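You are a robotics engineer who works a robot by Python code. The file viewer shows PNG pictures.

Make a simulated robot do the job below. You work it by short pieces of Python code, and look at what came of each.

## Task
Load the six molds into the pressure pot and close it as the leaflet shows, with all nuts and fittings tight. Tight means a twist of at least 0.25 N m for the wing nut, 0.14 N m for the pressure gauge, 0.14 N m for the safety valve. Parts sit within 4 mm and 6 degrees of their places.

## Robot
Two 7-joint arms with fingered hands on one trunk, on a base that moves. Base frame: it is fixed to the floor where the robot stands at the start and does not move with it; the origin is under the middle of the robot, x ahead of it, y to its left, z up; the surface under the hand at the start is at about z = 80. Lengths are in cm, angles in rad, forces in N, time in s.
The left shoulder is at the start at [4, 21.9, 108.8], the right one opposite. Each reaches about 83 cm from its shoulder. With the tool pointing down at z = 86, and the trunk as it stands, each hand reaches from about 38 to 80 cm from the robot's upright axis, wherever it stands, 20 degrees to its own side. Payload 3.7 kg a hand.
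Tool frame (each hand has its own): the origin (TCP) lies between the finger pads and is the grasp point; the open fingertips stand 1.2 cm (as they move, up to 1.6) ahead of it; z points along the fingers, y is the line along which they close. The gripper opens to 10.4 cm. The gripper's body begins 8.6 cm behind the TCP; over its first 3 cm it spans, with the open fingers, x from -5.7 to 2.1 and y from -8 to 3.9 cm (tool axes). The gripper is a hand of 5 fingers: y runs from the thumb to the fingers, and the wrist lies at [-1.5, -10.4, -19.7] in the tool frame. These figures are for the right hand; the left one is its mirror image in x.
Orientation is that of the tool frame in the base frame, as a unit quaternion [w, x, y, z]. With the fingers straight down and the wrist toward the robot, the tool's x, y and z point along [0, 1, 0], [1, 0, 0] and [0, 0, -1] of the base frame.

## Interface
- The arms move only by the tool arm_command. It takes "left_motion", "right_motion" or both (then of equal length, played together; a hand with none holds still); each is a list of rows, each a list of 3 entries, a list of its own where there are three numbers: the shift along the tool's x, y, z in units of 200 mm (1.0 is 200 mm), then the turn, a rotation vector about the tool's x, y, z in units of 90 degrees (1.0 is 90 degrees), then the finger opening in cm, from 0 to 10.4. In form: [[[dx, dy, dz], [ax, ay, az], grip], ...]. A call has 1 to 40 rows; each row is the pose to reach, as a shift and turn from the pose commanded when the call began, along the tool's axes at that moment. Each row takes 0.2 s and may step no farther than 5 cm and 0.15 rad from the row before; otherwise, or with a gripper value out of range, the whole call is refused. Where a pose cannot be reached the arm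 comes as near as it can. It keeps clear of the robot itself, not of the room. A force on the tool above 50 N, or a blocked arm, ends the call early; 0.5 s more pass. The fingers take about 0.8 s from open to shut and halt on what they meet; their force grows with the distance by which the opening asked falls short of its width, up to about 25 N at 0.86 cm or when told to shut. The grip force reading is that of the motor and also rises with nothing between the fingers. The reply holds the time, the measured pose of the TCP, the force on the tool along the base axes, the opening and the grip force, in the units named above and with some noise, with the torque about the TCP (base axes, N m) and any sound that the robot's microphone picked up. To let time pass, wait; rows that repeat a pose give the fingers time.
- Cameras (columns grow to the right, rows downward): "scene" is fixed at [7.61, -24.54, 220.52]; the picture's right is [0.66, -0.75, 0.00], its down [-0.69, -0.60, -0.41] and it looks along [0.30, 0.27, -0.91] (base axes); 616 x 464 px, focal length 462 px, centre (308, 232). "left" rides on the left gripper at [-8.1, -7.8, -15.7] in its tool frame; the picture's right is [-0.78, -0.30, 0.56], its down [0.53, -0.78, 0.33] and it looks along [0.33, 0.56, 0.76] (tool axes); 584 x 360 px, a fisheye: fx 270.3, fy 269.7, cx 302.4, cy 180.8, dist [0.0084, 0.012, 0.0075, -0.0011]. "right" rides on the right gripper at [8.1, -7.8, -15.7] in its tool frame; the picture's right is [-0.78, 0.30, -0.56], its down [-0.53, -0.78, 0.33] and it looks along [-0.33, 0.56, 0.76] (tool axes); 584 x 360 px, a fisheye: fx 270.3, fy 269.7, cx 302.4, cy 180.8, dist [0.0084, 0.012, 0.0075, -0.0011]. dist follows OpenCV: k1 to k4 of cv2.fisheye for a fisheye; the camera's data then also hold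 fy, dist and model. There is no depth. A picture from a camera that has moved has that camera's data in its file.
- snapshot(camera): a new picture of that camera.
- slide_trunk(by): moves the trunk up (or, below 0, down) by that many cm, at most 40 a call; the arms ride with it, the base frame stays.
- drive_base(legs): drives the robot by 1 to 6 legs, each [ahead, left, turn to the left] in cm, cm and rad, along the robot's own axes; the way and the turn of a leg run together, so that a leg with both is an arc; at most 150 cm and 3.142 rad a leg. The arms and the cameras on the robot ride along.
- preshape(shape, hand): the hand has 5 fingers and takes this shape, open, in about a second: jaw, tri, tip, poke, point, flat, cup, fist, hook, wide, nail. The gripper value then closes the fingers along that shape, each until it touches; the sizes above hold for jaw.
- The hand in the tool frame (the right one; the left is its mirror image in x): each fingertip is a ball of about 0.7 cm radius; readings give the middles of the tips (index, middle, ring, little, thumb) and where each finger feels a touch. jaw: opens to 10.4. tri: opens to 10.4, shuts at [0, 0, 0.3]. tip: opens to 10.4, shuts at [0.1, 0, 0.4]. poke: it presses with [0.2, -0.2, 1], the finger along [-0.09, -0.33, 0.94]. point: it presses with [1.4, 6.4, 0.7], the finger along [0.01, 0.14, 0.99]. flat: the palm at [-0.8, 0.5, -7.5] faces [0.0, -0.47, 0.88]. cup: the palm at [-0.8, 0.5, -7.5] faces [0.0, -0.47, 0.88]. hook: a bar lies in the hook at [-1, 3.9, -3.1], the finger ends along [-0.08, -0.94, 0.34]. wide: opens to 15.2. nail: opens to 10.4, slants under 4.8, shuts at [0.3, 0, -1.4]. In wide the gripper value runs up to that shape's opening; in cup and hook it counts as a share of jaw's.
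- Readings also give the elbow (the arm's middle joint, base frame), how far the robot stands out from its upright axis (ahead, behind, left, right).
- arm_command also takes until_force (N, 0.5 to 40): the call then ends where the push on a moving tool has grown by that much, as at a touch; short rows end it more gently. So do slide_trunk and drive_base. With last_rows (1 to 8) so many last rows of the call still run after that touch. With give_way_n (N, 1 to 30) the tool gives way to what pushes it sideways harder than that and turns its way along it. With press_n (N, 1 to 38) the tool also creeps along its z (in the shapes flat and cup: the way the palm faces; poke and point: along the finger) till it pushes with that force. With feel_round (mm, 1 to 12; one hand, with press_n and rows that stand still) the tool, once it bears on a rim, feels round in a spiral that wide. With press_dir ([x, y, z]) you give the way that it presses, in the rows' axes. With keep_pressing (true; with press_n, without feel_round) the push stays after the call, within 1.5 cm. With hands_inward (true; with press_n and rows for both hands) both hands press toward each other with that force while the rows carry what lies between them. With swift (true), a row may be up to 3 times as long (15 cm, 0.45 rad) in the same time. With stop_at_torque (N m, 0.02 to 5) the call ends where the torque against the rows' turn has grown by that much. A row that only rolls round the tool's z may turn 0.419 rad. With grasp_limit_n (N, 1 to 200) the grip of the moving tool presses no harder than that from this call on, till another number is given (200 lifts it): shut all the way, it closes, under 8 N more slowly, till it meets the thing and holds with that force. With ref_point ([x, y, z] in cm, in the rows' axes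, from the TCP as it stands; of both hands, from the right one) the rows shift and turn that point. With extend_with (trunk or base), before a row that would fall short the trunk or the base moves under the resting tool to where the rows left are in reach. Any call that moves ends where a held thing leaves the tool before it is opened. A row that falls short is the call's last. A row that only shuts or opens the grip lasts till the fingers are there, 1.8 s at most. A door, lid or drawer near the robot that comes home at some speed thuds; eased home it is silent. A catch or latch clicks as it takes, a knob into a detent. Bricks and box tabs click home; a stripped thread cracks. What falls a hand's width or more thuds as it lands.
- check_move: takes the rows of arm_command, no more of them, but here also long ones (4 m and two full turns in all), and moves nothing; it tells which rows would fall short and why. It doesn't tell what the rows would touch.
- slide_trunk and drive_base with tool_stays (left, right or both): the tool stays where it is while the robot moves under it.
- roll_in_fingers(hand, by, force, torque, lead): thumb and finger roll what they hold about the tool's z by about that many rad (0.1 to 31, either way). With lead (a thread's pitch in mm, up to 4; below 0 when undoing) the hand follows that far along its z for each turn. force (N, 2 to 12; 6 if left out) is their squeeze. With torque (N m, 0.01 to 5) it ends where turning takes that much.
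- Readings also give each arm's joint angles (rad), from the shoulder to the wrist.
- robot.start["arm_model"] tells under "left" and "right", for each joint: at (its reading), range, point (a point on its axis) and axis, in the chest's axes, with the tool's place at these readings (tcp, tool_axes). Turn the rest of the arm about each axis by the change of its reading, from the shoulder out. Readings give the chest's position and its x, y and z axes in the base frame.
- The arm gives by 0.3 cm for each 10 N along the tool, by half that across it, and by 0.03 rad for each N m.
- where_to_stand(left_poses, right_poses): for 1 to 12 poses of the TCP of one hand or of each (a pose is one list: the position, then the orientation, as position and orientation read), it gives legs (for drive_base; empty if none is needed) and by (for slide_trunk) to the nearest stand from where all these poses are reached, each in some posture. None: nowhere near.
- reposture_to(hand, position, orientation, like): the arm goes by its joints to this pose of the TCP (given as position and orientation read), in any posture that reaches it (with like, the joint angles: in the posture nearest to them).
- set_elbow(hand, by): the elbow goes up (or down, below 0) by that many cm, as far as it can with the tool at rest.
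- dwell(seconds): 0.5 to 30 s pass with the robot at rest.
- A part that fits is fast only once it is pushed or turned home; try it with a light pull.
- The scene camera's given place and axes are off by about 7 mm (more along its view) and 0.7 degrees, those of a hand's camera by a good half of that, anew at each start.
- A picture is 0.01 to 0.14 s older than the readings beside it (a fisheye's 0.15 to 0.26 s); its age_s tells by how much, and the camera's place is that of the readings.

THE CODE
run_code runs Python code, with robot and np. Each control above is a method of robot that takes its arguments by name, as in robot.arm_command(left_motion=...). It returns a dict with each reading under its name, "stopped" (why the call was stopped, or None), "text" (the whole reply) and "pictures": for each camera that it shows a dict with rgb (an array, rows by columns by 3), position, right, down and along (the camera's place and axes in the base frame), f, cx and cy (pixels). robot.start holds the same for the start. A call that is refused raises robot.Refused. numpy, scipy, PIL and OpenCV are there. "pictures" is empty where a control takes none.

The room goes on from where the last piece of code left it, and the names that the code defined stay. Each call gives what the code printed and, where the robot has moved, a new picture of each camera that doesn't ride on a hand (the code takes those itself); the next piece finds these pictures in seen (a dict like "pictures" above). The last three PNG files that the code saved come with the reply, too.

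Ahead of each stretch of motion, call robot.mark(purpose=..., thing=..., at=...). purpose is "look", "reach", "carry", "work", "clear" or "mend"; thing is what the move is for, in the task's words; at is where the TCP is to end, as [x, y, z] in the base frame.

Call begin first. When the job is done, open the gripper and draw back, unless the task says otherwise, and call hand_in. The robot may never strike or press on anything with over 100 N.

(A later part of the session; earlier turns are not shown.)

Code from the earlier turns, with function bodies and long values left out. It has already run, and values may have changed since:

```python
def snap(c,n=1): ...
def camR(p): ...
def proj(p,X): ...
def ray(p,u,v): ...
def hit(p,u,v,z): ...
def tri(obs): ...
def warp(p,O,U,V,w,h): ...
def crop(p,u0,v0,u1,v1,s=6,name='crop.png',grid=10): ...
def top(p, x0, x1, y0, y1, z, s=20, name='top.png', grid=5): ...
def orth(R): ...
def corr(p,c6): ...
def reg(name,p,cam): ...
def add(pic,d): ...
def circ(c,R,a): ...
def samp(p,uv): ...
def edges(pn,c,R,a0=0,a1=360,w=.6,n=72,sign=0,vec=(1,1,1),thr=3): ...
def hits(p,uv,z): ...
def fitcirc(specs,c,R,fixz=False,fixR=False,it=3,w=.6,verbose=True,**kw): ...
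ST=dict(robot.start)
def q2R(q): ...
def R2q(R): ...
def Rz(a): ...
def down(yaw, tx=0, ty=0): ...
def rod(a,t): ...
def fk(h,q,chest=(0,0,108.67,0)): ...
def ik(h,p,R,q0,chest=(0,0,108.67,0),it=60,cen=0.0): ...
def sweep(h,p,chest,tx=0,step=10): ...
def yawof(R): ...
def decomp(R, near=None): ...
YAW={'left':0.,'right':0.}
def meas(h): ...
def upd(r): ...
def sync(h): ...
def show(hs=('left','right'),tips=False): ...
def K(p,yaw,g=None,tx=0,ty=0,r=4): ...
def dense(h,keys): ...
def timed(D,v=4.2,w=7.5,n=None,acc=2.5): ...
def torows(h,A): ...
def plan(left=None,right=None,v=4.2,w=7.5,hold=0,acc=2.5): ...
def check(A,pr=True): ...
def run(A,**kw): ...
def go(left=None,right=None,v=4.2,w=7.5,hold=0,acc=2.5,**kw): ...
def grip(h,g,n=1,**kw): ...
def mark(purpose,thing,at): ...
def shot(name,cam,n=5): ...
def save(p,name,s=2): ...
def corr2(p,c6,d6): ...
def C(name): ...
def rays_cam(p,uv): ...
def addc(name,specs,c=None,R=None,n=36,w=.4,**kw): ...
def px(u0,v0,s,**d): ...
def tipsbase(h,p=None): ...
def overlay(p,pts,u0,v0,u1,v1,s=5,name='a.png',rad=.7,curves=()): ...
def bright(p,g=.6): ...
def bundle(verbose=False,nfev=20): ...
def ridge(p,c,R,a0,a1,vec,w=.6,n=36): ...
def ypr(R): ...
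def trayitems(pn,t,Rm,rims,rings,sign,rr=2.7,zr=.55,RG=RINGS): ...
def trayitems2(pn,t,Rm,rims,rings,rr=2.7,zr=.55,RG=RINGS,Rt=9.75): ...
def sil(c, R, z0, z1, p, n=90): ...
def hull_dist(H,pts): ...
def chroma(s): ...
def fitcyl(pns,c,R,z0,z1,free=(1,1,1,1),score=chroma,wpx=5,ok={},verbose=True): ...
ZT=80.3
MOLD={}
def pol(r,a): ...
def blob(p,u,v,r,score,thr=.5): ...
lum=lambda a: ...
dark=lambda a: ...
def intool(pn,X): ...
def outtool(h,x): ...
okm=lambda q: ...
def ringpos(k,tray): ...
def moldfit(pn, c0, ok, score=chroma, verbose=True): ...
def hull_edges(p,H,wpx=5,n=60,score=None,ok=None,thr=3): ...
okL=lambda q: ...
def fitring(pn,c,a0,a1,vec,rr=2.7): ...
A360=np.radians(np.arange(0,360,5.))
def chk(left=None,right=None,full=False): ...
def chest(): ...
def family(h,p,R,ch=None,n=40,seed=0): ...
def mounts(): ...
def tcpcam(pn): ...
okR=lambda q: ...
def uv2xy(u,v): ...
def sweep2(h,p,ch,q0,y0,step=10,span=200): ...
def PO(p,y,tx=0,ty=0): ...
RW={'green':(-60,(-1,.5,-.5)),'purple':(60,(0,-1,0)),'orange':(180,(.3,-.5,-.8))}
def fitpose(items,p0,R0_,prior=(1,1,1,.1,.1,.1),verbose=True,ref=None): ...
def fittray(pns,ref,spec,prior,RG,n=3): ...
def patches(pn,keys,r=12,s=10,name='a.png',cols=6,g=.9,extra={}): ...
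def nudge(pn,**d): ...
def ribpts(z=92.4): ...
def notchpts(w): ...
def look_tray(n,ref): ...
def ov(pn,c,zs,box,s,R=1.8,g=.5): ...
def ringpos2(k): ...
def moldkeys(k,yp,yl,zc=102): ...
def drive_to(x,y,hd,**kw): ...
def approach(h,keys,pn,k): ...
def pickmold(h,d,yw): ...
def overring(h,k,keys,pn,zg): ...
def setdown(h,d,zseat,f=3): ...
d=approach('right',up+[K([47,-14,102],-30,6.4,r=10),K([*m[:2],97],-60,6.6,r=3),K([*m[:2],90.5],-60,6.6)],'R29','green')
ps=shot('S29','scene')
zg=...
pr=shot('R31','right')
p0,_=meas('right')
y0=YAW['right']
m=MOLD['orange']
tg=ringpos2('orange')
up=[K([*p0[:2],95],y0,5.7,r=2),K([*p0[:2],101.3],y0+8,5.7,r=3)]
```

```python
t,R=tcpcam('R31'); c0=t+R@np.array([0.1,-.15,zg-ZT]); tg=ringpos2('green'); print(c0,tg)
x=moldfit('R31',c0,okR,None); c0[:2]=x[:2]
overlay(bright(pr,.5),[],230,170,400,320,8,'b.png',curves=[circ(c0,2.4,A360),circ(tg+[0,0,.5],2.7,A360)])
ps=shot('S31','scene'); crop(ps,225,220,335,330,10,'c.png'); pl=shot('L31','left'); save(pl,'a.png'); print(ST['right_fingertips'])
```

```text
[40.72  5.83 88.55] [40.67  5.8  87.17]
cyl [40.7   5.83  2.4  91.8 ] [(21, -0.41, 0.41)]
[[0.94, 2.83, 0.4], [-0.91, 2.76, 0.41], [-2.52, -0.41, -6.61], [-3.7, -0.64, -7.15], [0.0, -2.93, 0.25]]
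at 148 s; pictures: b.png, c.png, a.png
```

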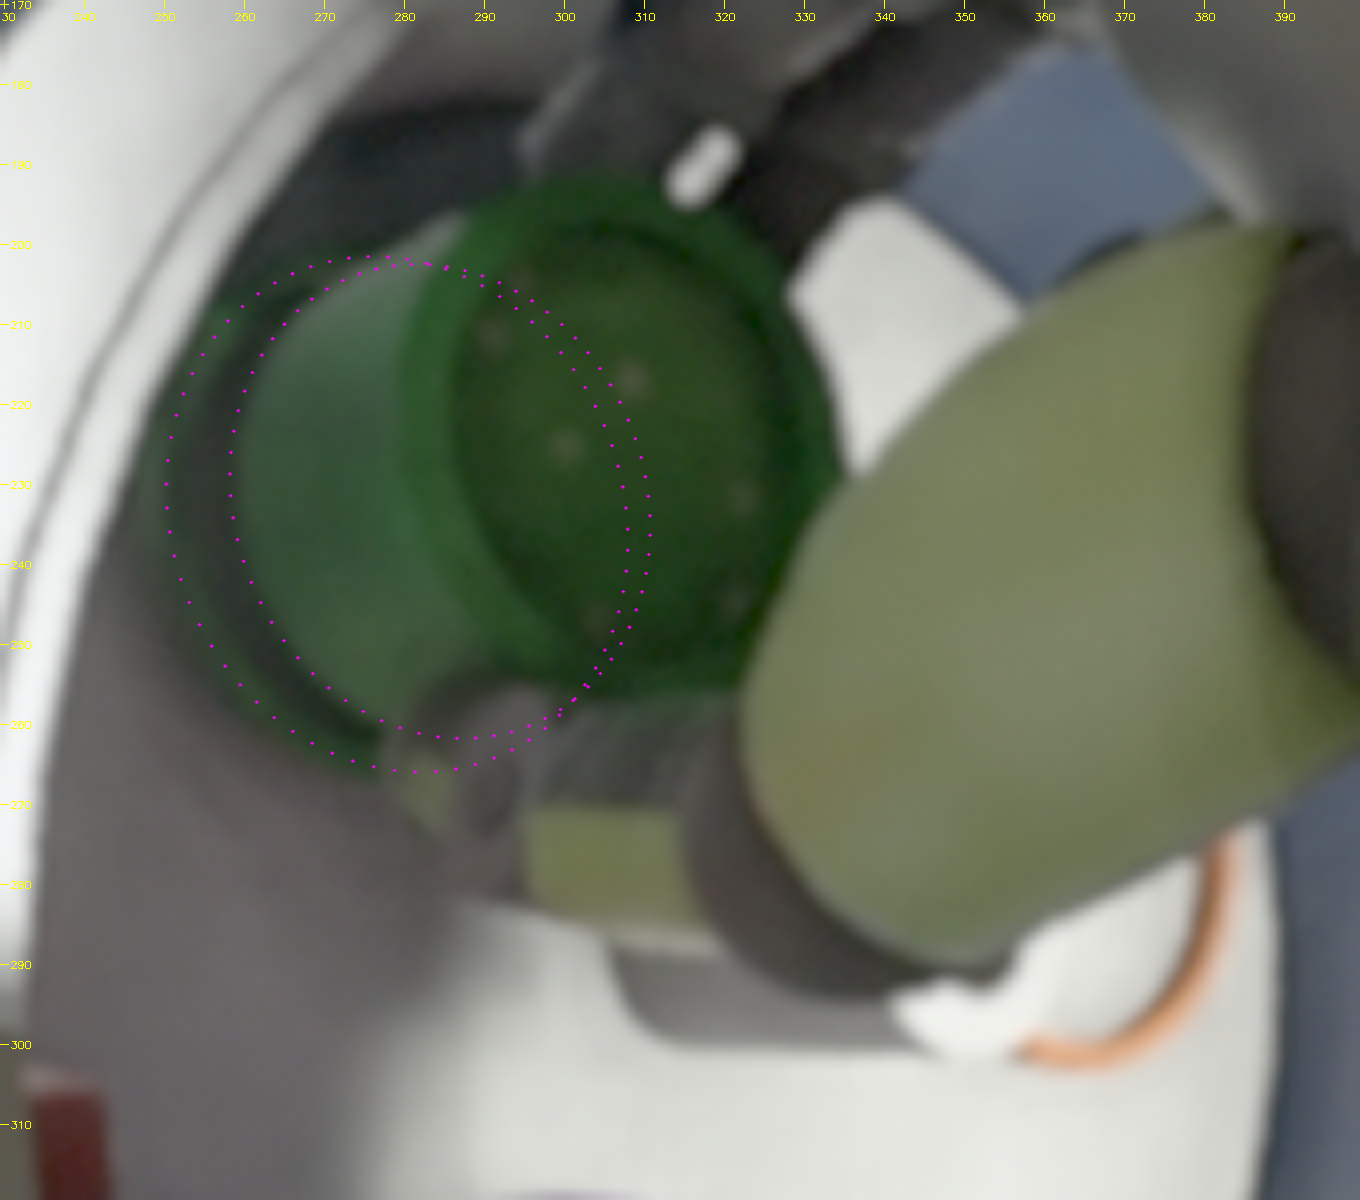

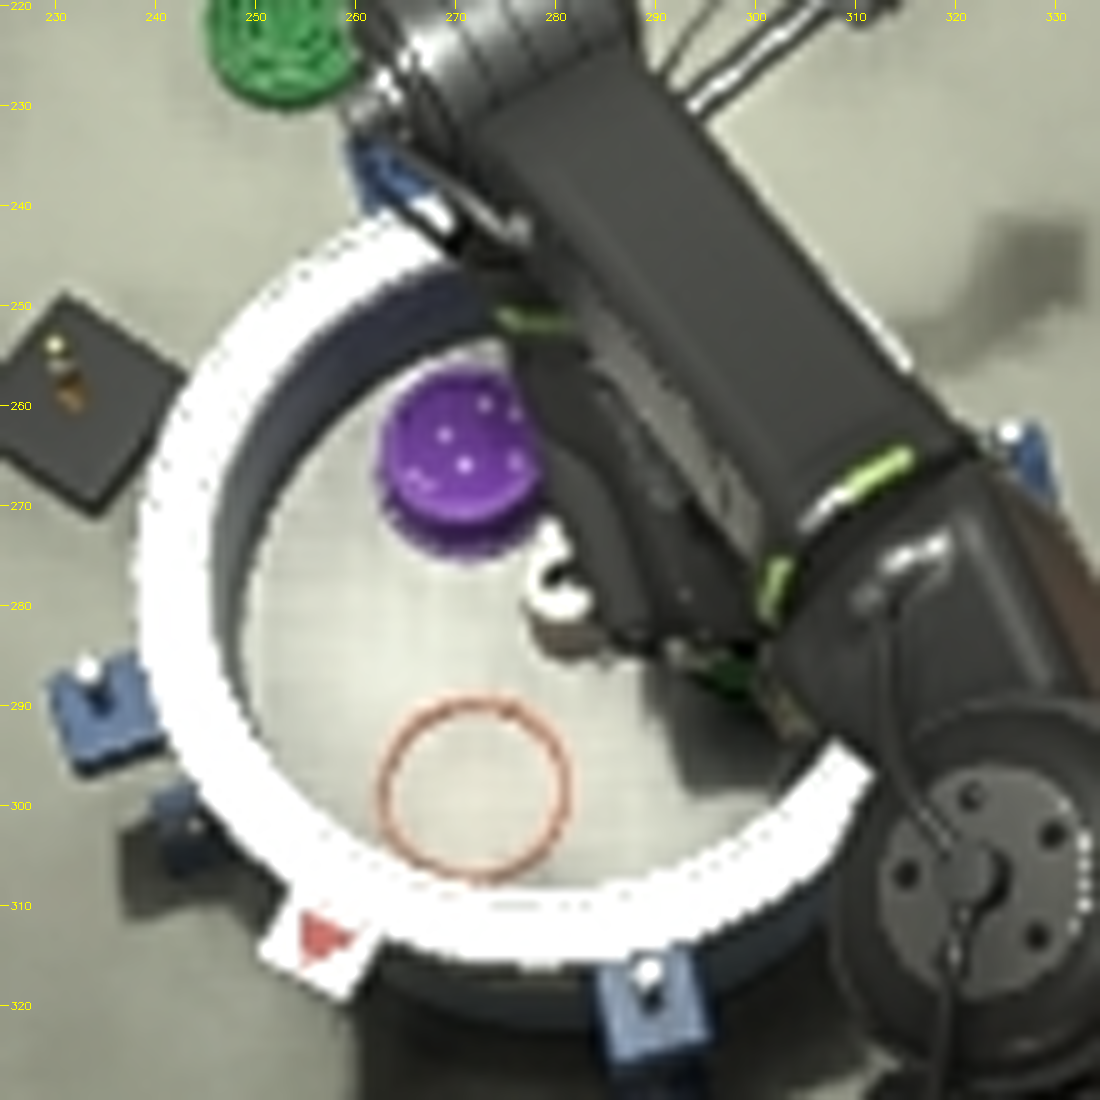

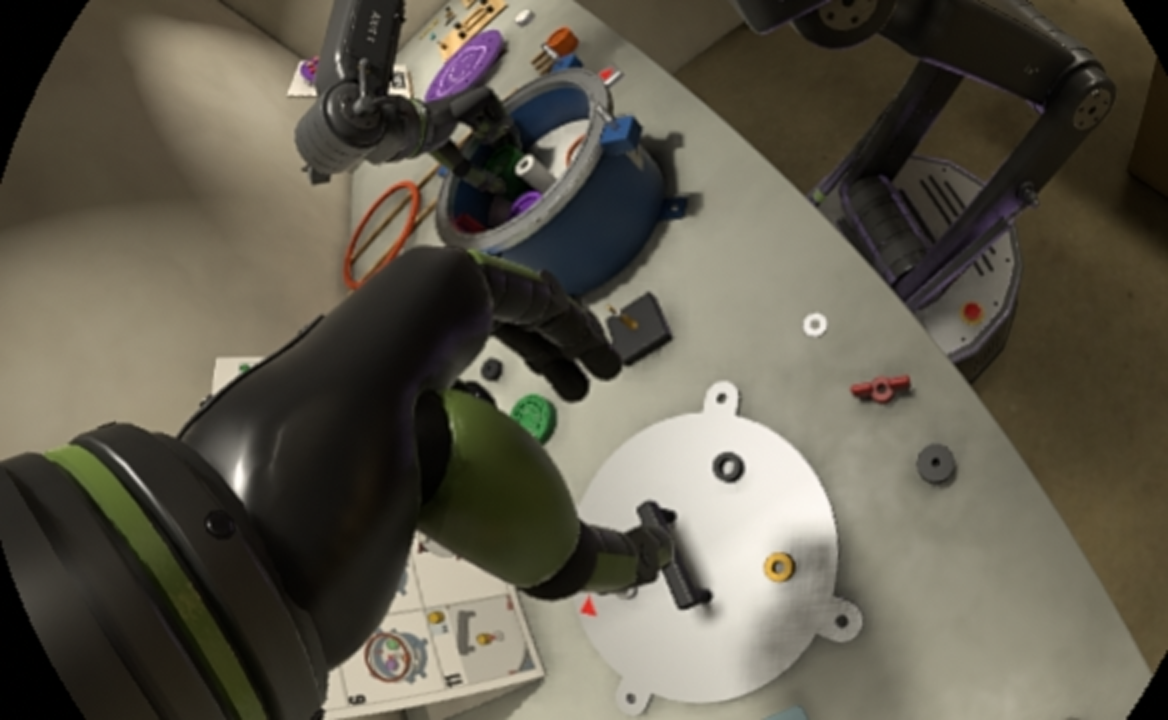

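```python
sync('right'); p0,_=meas('right'); y0=YAW['right']
go(right=[K([p0[0]-.03,p0[1]-.03,88.8],y0,0)],v=.6,until_force=4); show('right')
pr=shot('R32','right'); crop(bright(pr,.5),230,170,400,320,8,'b.png');
```

```text
t 149.4 stopped: stopped in row 3 (right hand): the force on the tool changed by as much as was asked; the commanded pose now lies on the row's line, as far along as the tool got | base [-0.01, 0.26, -0.01] chest z 108.35
right p [40.58  5.8  90.5 ] ypt [-108.3   -0.1    0.2] cmd-p [0. 0. 0.] F [-0.6, 3.2, 0.0] T [-0.04, -0.01, -0.03] w 4.24 gf 14.3 q [ 1.83 -0.28 -1.87  1.11 -1.14  2.    0.06] elb [33.04, -11.34, 115.55]
  >> right_touch: [[0.67, 2.27, 0.35], [-0.81, 2.28, 0.33], -, -, [-0.19, -2.5, 0.35]]
  >> right joints allow a turn about the tool's z of: [3.491, -3.142]
  >> stopped in row 3 (right hand): the force on the tool changed by as much as was asked; the commanded pose now lies on the row's line, as far along as the tool got
at 149 s; pictures: scene, b.png
```

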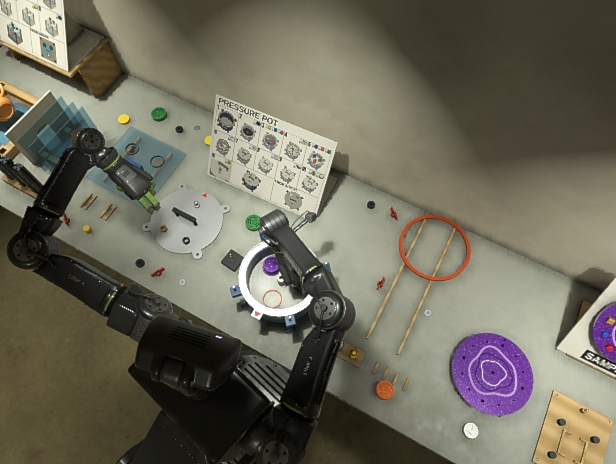

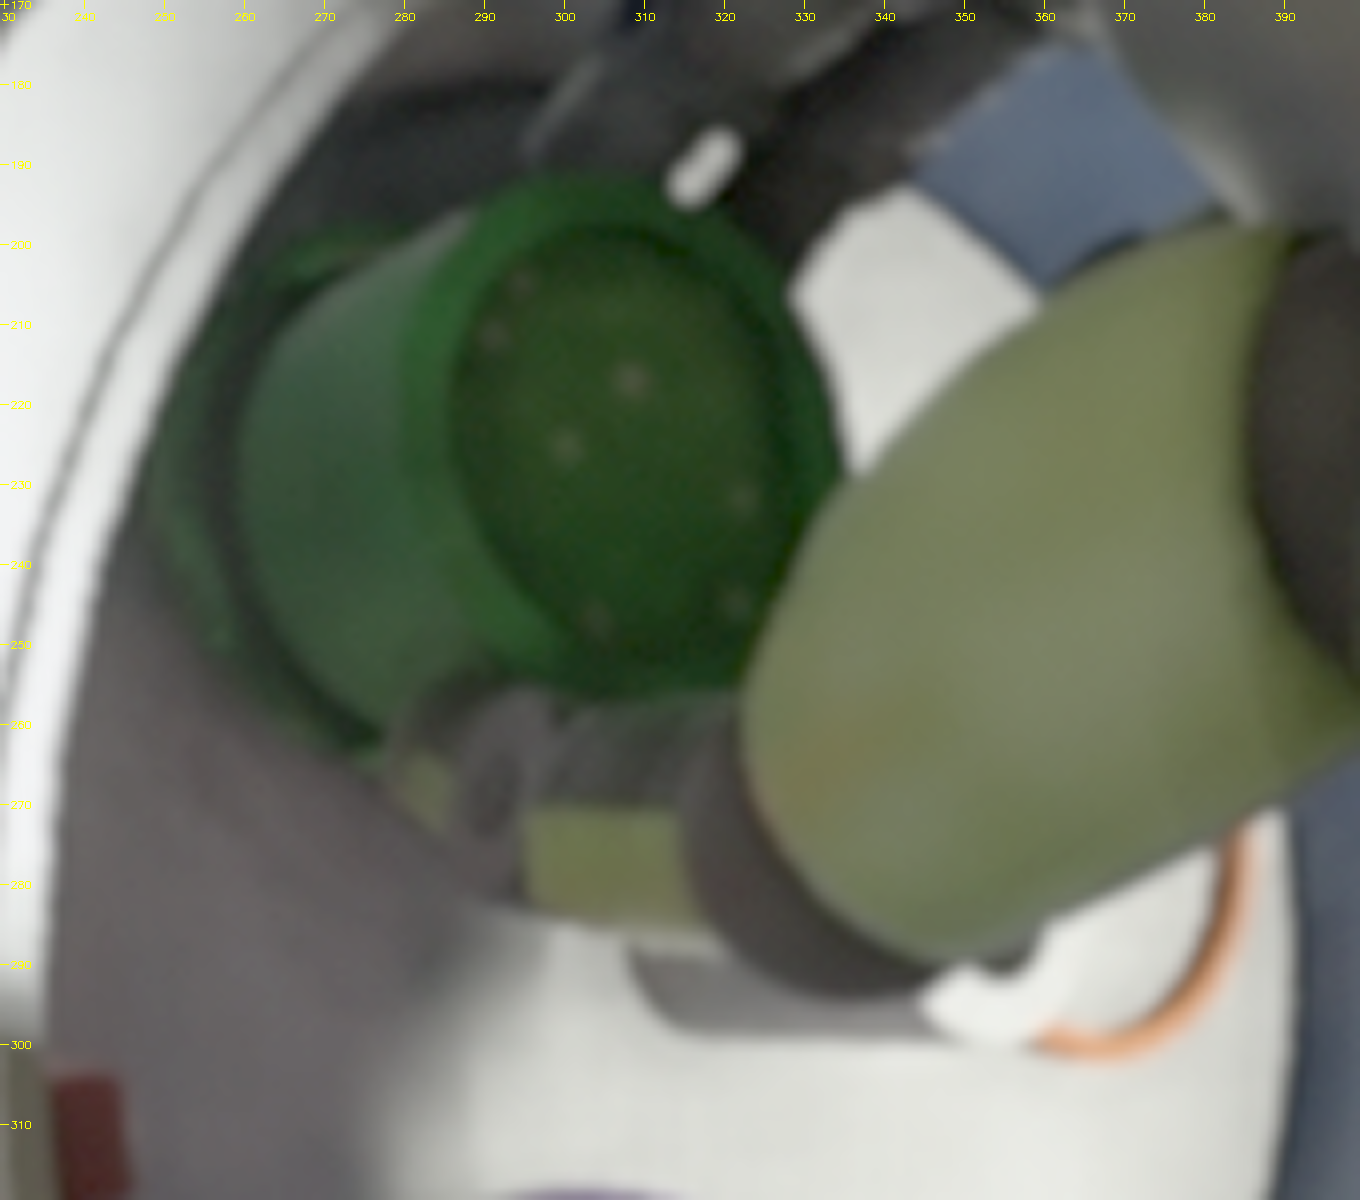

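```python
sync('right'); p0,_=meas('right'); y0=YAW['right']
keys=[K([p0[0]-.05,p0[1]-.1,90.5],-119,0,r=.5),K([p0[0]-.05,p0[1]-.1,88.8],-119,0)]
print(chk(right=keys))
go(right=keys[:1],w=4); show('right')
go(right=keys[1:],v=.6,until_force=4); show('right')
pr=shot('R33','right'); crop(bright(pr,.5),230,170,400,320,8,'b.png');
```

```text
ok 5
t 151.0 stopped: None | base [-0.01, 0.26, -0.01] chest z 108.35
right p [40.49  5.66 90.6 ] ypt [-118.7    0.    -0.4] cmd-p [ 0.04  0.04 -0.1 ] F [0.5, 0.7, -0.3] T [0.01, -0.04, -0.01] w 4.19 gf 13.6 q [ 1.81 -0.27 -1.86  1.05 -1.07  2.02  0.19] elb [32.87, -11.73, 114.89]
  >> right_touch: [[0.75, 2.28, 0.33], [-0.84, 2.29, 0.36], -, -, [-0.14, -2.57, 0.33]]
  >> right joints allow a turn about the tool's z of: [3.316, -3.316]
t 152.3 stopped: stopped in row 4 (right hand): the force on the tool changed by as much as was asked; the commanded pose now lies on the row's line, as far along as the tool got | base [-0.01, 0.26, -0.01] chest z 108.35
right p [40.6   5.64 90.04] ypt [-118.6    0.    -0.4] cmd-p [0. 0. 0.] F [1.5, 1.1, 0.6] T [0.03, 0.01, -0.02] w 4.19 gf 13.9 q [ 1.8  -0.27 -1.86  1.04 -1.08  2.02  0.18] elb [33.42, -11.67, 114.91]
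  >> right_touch: [[0.67, 2.31, 0.39], [-0.67, 2.34, 0.42], -, -, [-0.04, -2.56, 0.28]]
  >> right joints allow a turn about the tool's z of: [3.316, -3.316]
  >> stopped in row 4 (right hand): the force on the tool changed by as much as was asked; the commanded pose now lies on the row's line, as far along as the tool got
at 152 s; pictures: scene, b.png
```

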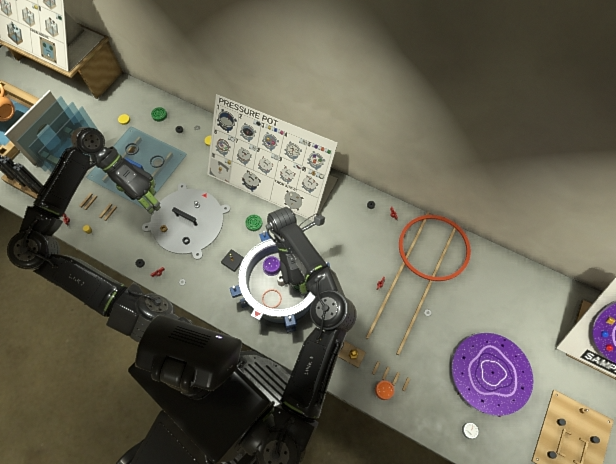

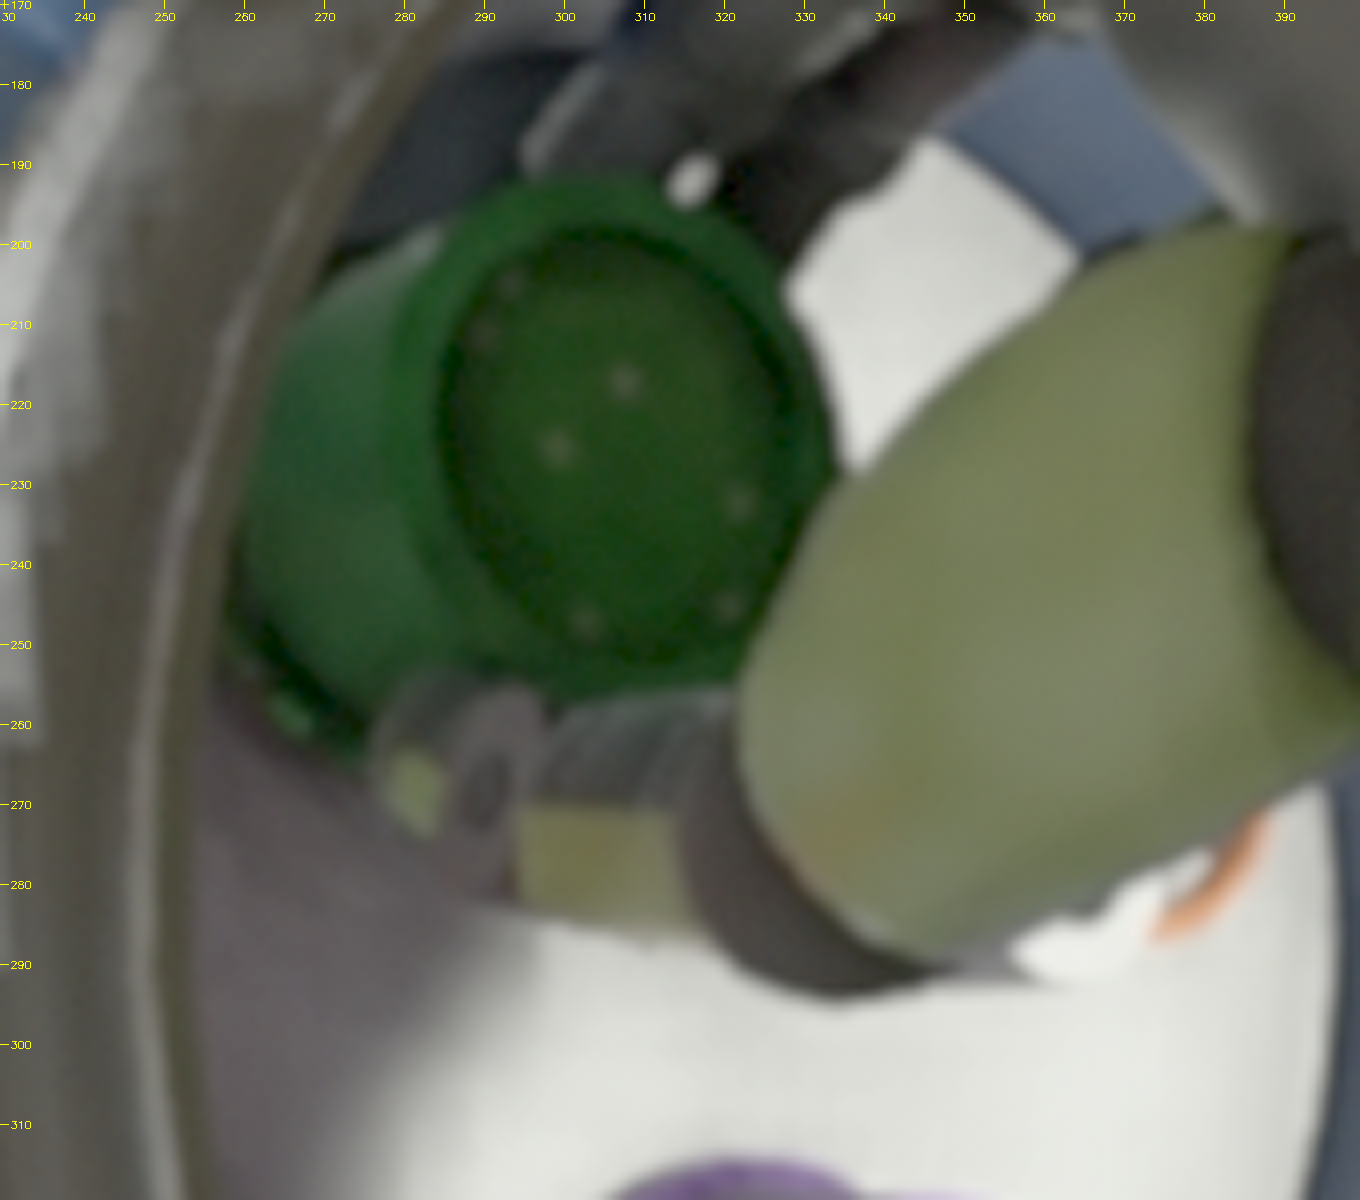

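```python
t,R=tcpcam('R33'); c0=t+R@np.array([0.1,-.15,zg-ZT]); x=moldfit('R33',c0,lambda q:okR(q) and (q[0]>280 or q[1]>235),None); print(x[:2],ringpos2('green'))
sync('right'); p0,_=meas('right'); y0=YAW['right']
go(right=[K([p0[0]+.1,p0[1]+.1,p0[2]],y0,0,r=.05),K([p0[0]+.1,p0[1]+.1,88.8],y0,0)],v=.4,until_force=4); show('right')
pr=shot('R34','right'); crop(bright(pr,.5),230,170,400,320,8,'b.png');
```

```text
cyl [40.94  5.82  2.4  91.13] [(12, 0.65, 0.65)]
[40.94  5.82] [40.67  5.8  87.17]
t 153.8 stopped: stopped in row 5 (right hand): the force on the tool changed by as much as was asked; the commanded pose now lies on the row's line, as far along as the tool got | base [-0.01, 0.26, -0.01] chest z 108.32
right p [40.57  5.7  89.46] ypt [-118.7    0.1   -0. ] cmd-p [0. 0. 0.] F [0.8, -0.5, 1.7] T [-0.01, 0.04, -0.01] w 4.19 gf 14.0 q [ 1.79 -0.28 -1.87  1.04 -1.09  2.01  0.19] elb [33.1, -11.41, 114.22]
  >> right_touch: [[0.76, 2.28, 0.4], [-0.69, 2.31, 0.38], -, -, [-0.09, -2.49, 0.28]]
  >> right joints allow a turn about the tool's z of: [3.142, -3.316]
  >> stopped in row 5 (right hand): the force on the tool changed by as much as was asked; the commanded pose now lies on the row's line, as far along as the tool got
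at 154 s; pictures: scene, b.png
```

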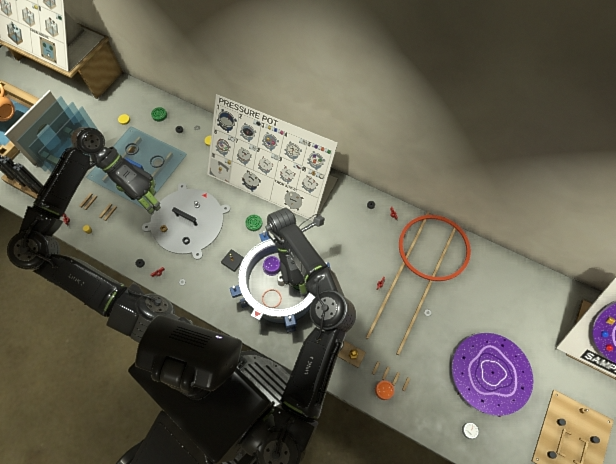

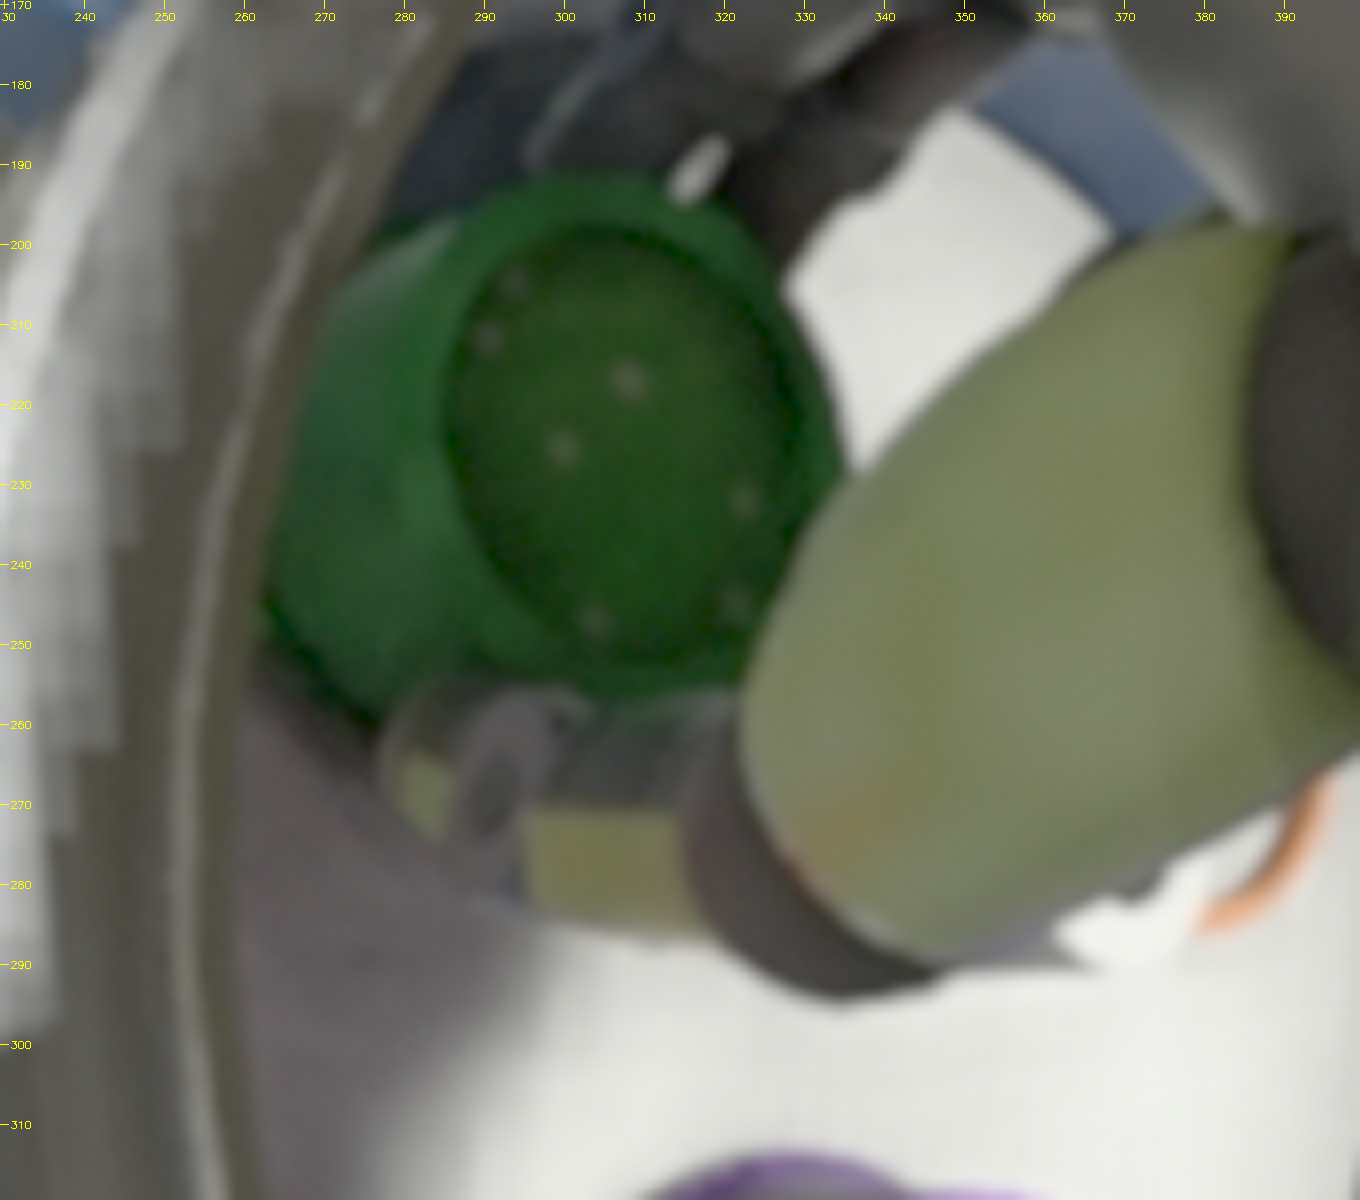

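```python
sync('right'); p0,_=meas('right'); y0=YAW['right']; m=MOLD['orange']; tg=ringpos2('orange')
mark('clear','green mold',[*p0[:2],101]); grip('right',5.4)
up=[K([*p0[:2],95],y0,5.4,r=2),K([*p0[:2],101.3],y0+15,5.5,r=3)]
d=approach('right',up+[K([42,-16,101],-100,6.4,ty=-6,r=10),K([*m[:2],96],-100,6.6,ty=-12,r=3),K([*m[:2],90.5],-100,6.6,ty=-12)],'R35','orange')
ps=shot('S35','scene'); crop(ps,225,220,335,330,10,'c.png'); save(C('R35'),'a.png')
if d is not None and np.abs(d).max()<1:
    sync('right'); p0,_=meas('right'); go(right=[K([*(p0[:2]+d),82.85],-100,6.4,ty=-12)],v=3); grip('right',0); show('right',True); sync('right'); p0,_=meas('right'); zg=p0[2]
    keys=[K([*p0[:2],97],-100,0,ty=-12,r=5),K([38,-12,102],-92,0,ty=-12,r=8),K([34,4,101.7],-82,0,ty=-12,r=3),K([*tg[:2],99],-80,0,ty=-12,r=2),K([*tg[:2],96],-80,0,ty=-12)]
    print(chk(right=keys)); pr=shot('R36','right'); save(pr,'b.png')
```

```text
t 159.0 stopped: None | base [-0.01, 0.26, -0.01] chest z 108.46
right p [ 33.16 -32.43  90.67] ypt [-100.1   -0.1  -12. ] cmd-p [ 0.12  0.18 -0.17] F [-0.6, -0.8, 0.2] T [0.01, 0.02, -0.04] w 6.52 gf 0.1 q [ 2.28  0.82 -2.39  2.1  -1.35  1.8  -0.45] elb [21.88, -44.08, 122.36]
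  >> right joints allow a turn about the tool's z of: [3.84, -2.094]
cyl [ 33.4  -32.22   2.4   83.55] [(60, 0.22, 0.23)]
delta [ 0.21 -0.03]
t 162.7 stopped: None | base [-0.01, 0.26, -0.01] chest z 108.36
right p [ 33.47 -32.1   82.92] ypt [-100.1   -0.1  -12. ] cmd-p [-0.1  -0.36 -0.07] F [-0.2, 0.2, 2.3] T [-0.05, 0.0, -0.03] w 4.16 gf 14.0 q [ 2.04  0.81 -2.38  2.07 -1.5   1.7  -0.36] elb [24.72, -43.9, 117.79]
  tips [[0.86, 2.79, 0.41], [-0.97, 2.74, 0.46], [-2.44, -0.6, -6.42], [-3.62, -0.73, -6.78], [-0.04, -2.91, 0.34]]
  >> left_mean force: [-0.04, 0.02, 0.14]
  >> right_mean force: [-0.06, -0.18, 0.36]
  >> right_touch: [[0.8, 2.39, 0.39], [-0.69, 2.26, 0.3], -, -, [0.07, -2.58, 0.3]]
  >> right joints allow a turn about the tool's z of: [3.84, -2.094]
ok 17
at 163 s; pictures: scene, c.png, a.png, b.png
```

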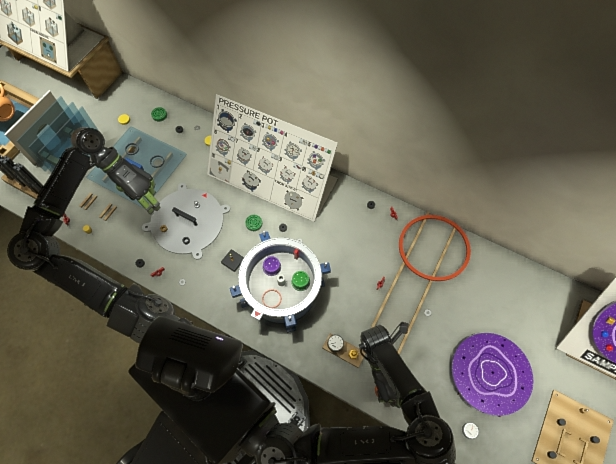

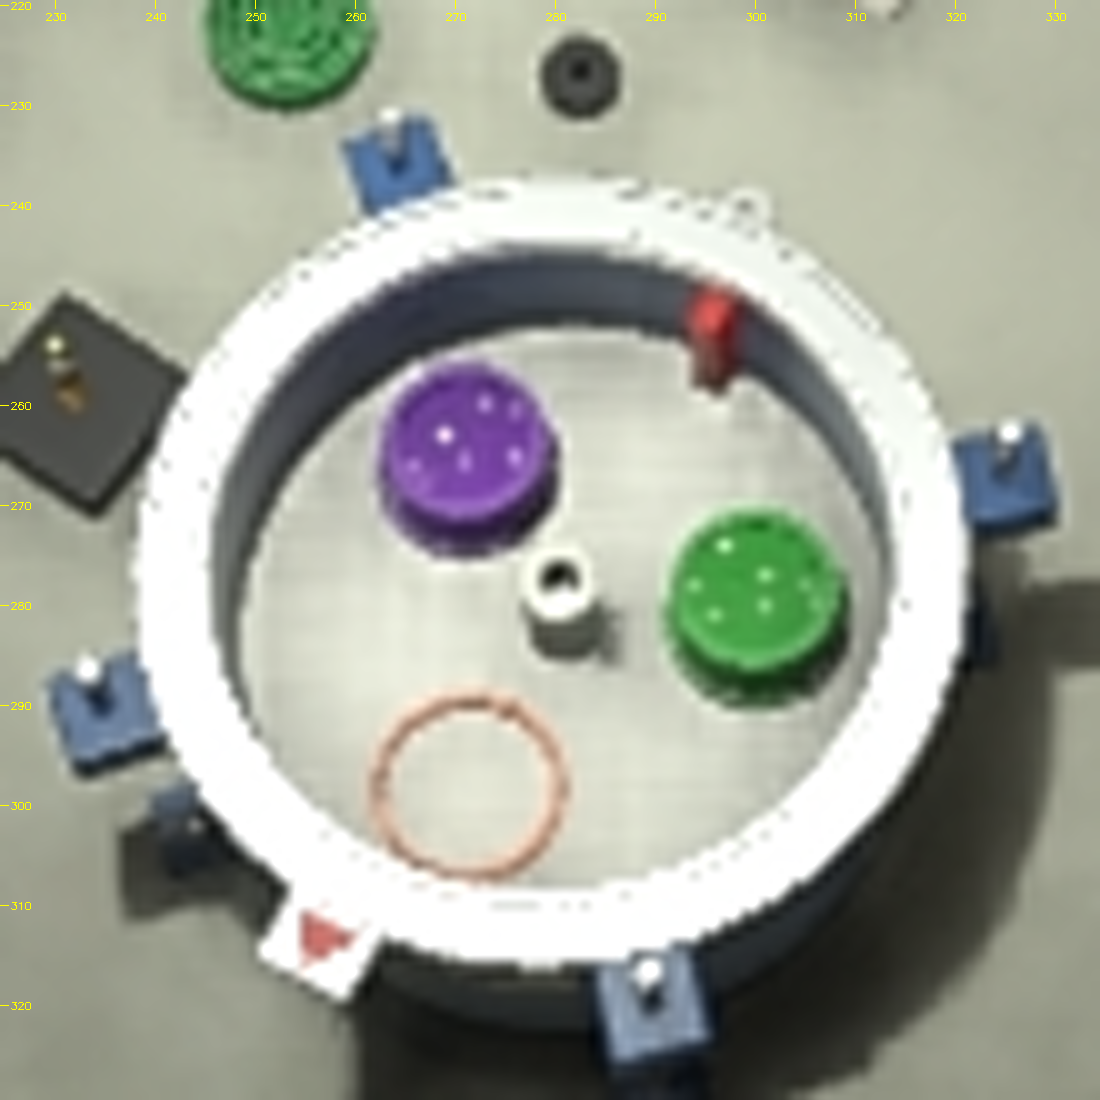

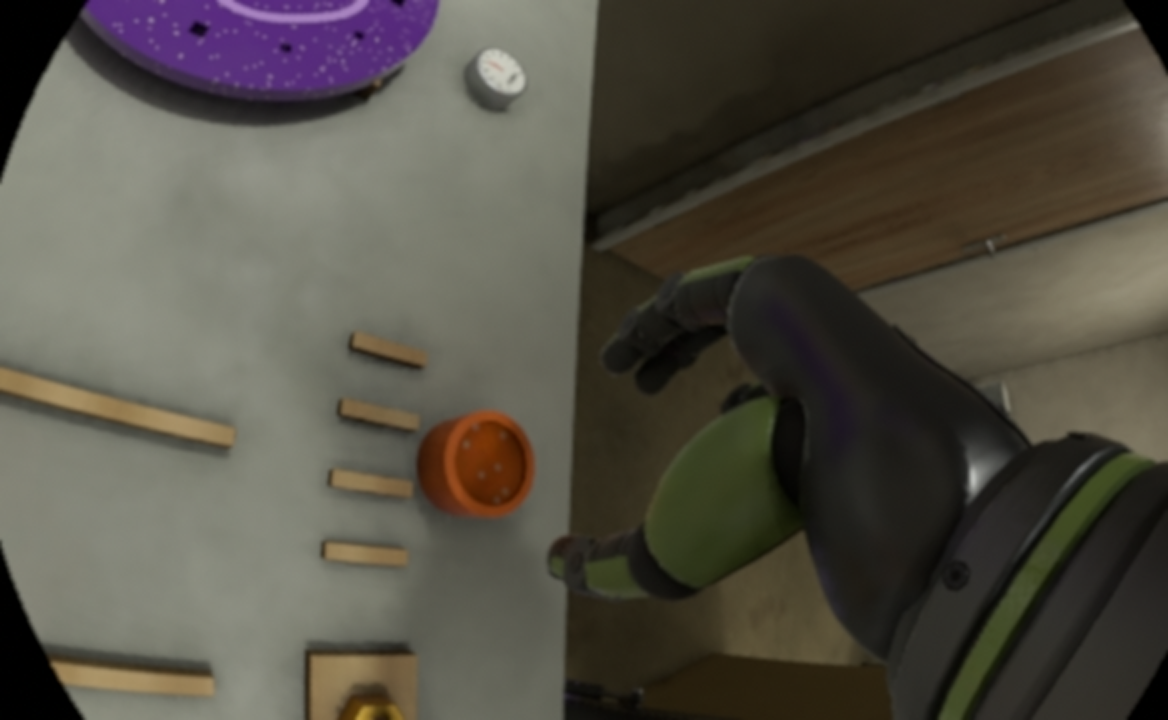

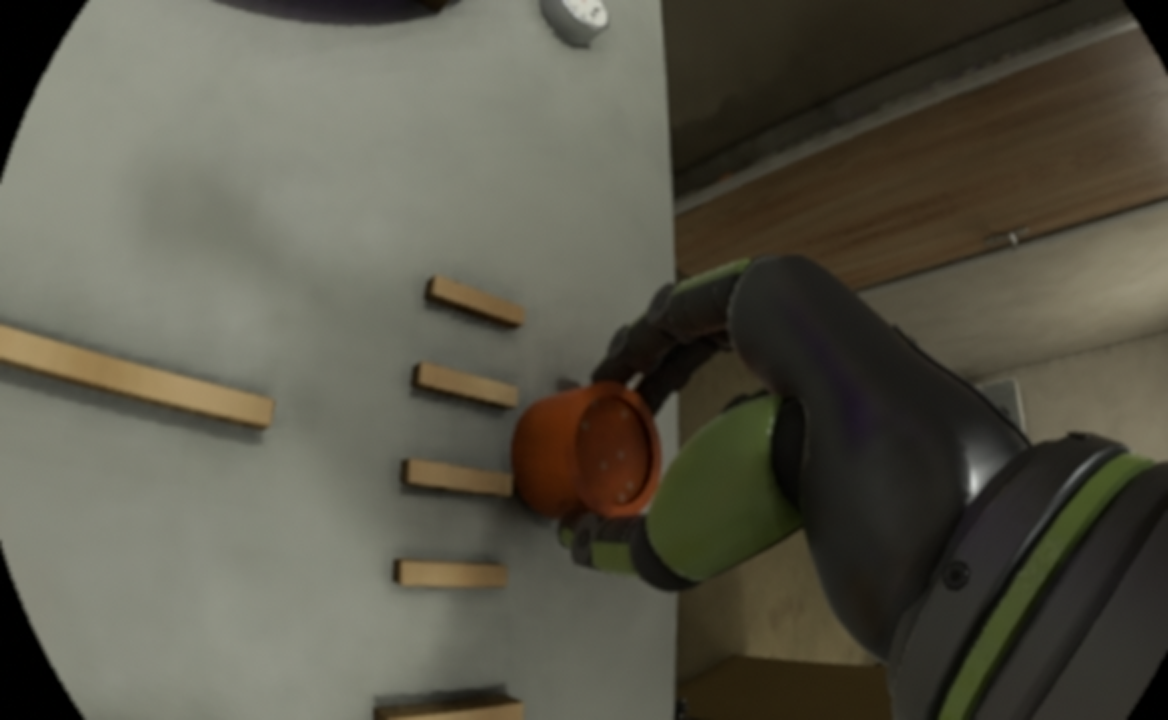

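```python
rg0=fitring('S35',tg+[0,0,.5],0,360,RW['orange'][1])
mark('carry','orange mold',[*tg[:2],89.8]); go(right=keys,v=3.8); show('right')
pr=shot('R37','right'); save(bright(pr,.9),'a.png')
t,R=tcpcam('R37'); c0=t+[0,0,-(zg-ZT)]; x=moldfit('R37',c0,okR,None); c0[:2]=x[:2]; print('rel tcp',c0-t)
rg=fitring('R37',rg0,0,360,RW['orange'][1]); print('prior',rg0,'delta',rg-c0)
overlay(bright(pr,.8),[],200,180,340,290,10,'b.png',curves=[circ(c0,2.4,A360),circ(c0+[0,0,3.25],2.4,A360),circ(rg,2.7,A360)]);
```

```text
ring [31.    8.67 87.67] 36 0.02
t 166.8 stopped: None | base [-0.01, 0.26, -0.01] chest z 108.32
right p [31.04  8.47 95.93] ypt [-79.7   0.5 -11.7] cmd-p [0.04 0.29 0.07] F [0.3, 0.3, -1.4] T [-0.01, 0.02, 0.0] w 4.11 gf 14.0 q [ 2.05 -0.33 -1.77  1.37 -0.98  2.   -0.23] elb [30.04, -9.98, 121.56]
  >> right_touch: [[0.82, 2.45, 0.4], [-0.68, 2.25, 0.31], -, -, [0.02, -2.5, 0.23]]
  >> right joints allow a turn about the tool's z of: [0.175, -2.793]
cyl [31.2   8.71  2.4  96.65] [(39, 0.11, 0.2)]
rel tcp [ 0.08  0.03 -2.62]
ring [31.29  8.87 87.67] 27 0.03
prior [31.    8.67 87.67] delta [ 0.09  0.15 -5.73]
at 167 s; pictures: scene, a.png, b.png
```

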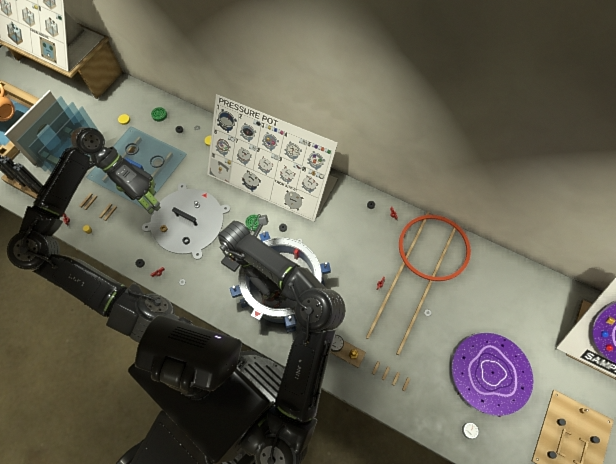

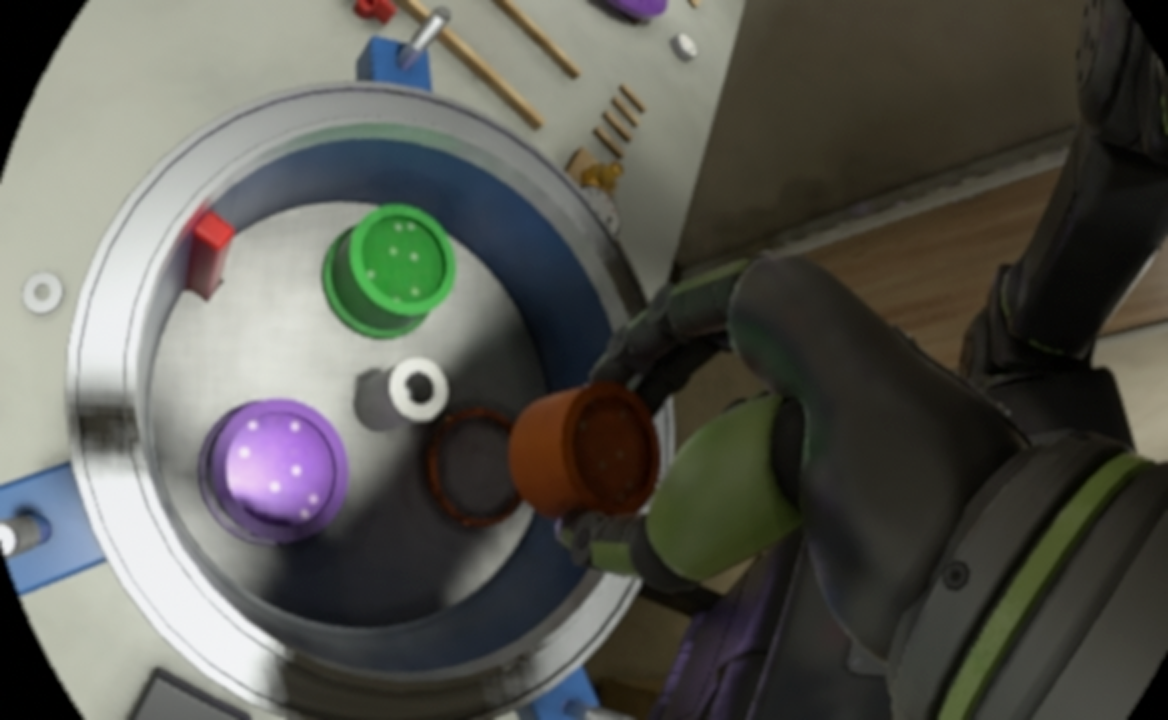

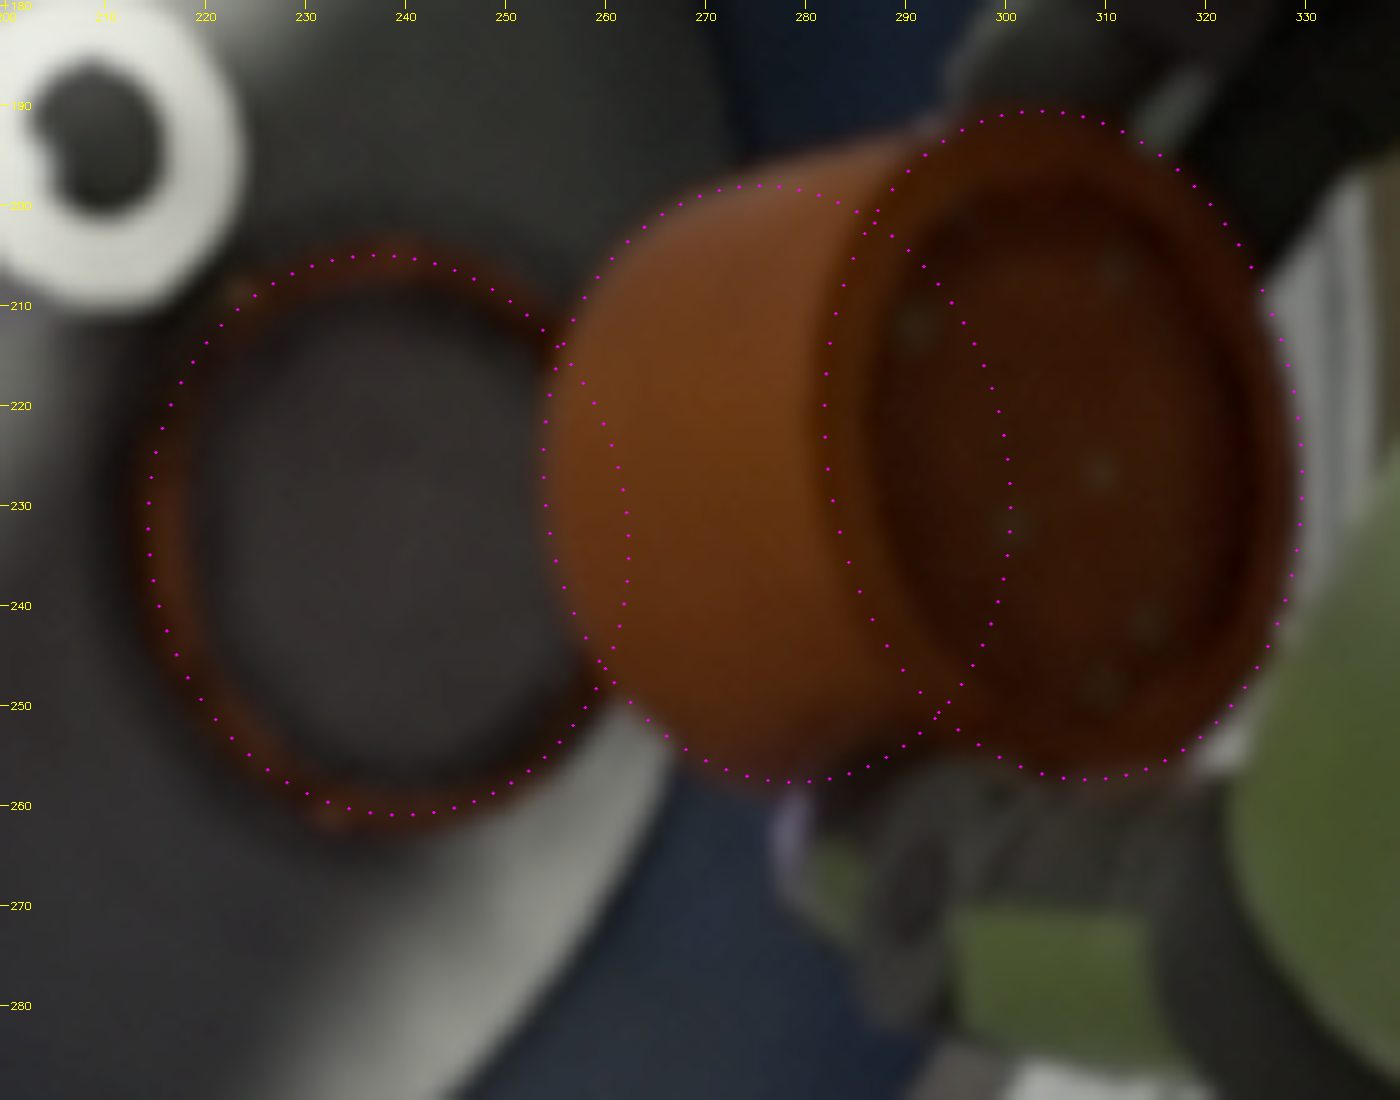

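```python
sync('right'); p0,_=meas('right'); y0=YAW['right']; q=p0[:2]+[.06,.11]; zs=zg-ZT+87.17
go(right=[K([*q,zs+4],y0,0,ty=-12,r=1),K([*q,zs-.6],y0,0,ty=-12)],v=1.2,until_force=3.5); show('right'); print(zs,q)
pr=shot('R38','right'); save(bright(pr,.7),'a.png')
```

```text
t 170.3 stopped: stopped in row 9 (right hand): the force on the tool changed by as much as was asked; the commanded pose now lies on the row's line, as far along as the tool got | base [-0.01, 0.26, -0.01] chest z 108.32
right p [31.05  8.68 90.01] ypt [-79.9   0.2 -12.1] cmd-p [0. 0. 0.] F [-0.1, 0.3, 1.4] T [0.01, 0.0, 0.01] w 4.04 gf 13.9 q [ 1.84 -0.34 -1.78  1.38 -1.13  2.   -0.16] elb [32.16, -9.5, 115.81]
  >> right_touch: [[0.7, 2.33, 0.4], [-0.63, 2.17, 0.38], -, -, [-0.15, -2.45, 0.3]]
  >> right joints allow a turn about the tool's z of: [4.014, -2.793]
  >> stopped in row 9 (right hand): the force on the tool changed by as much as was asked; the commanded pose now lies on the row's line, as far along as the tool got
89.79 [31.1   8.58]
at 170 s; pictures: scene, a.png
```

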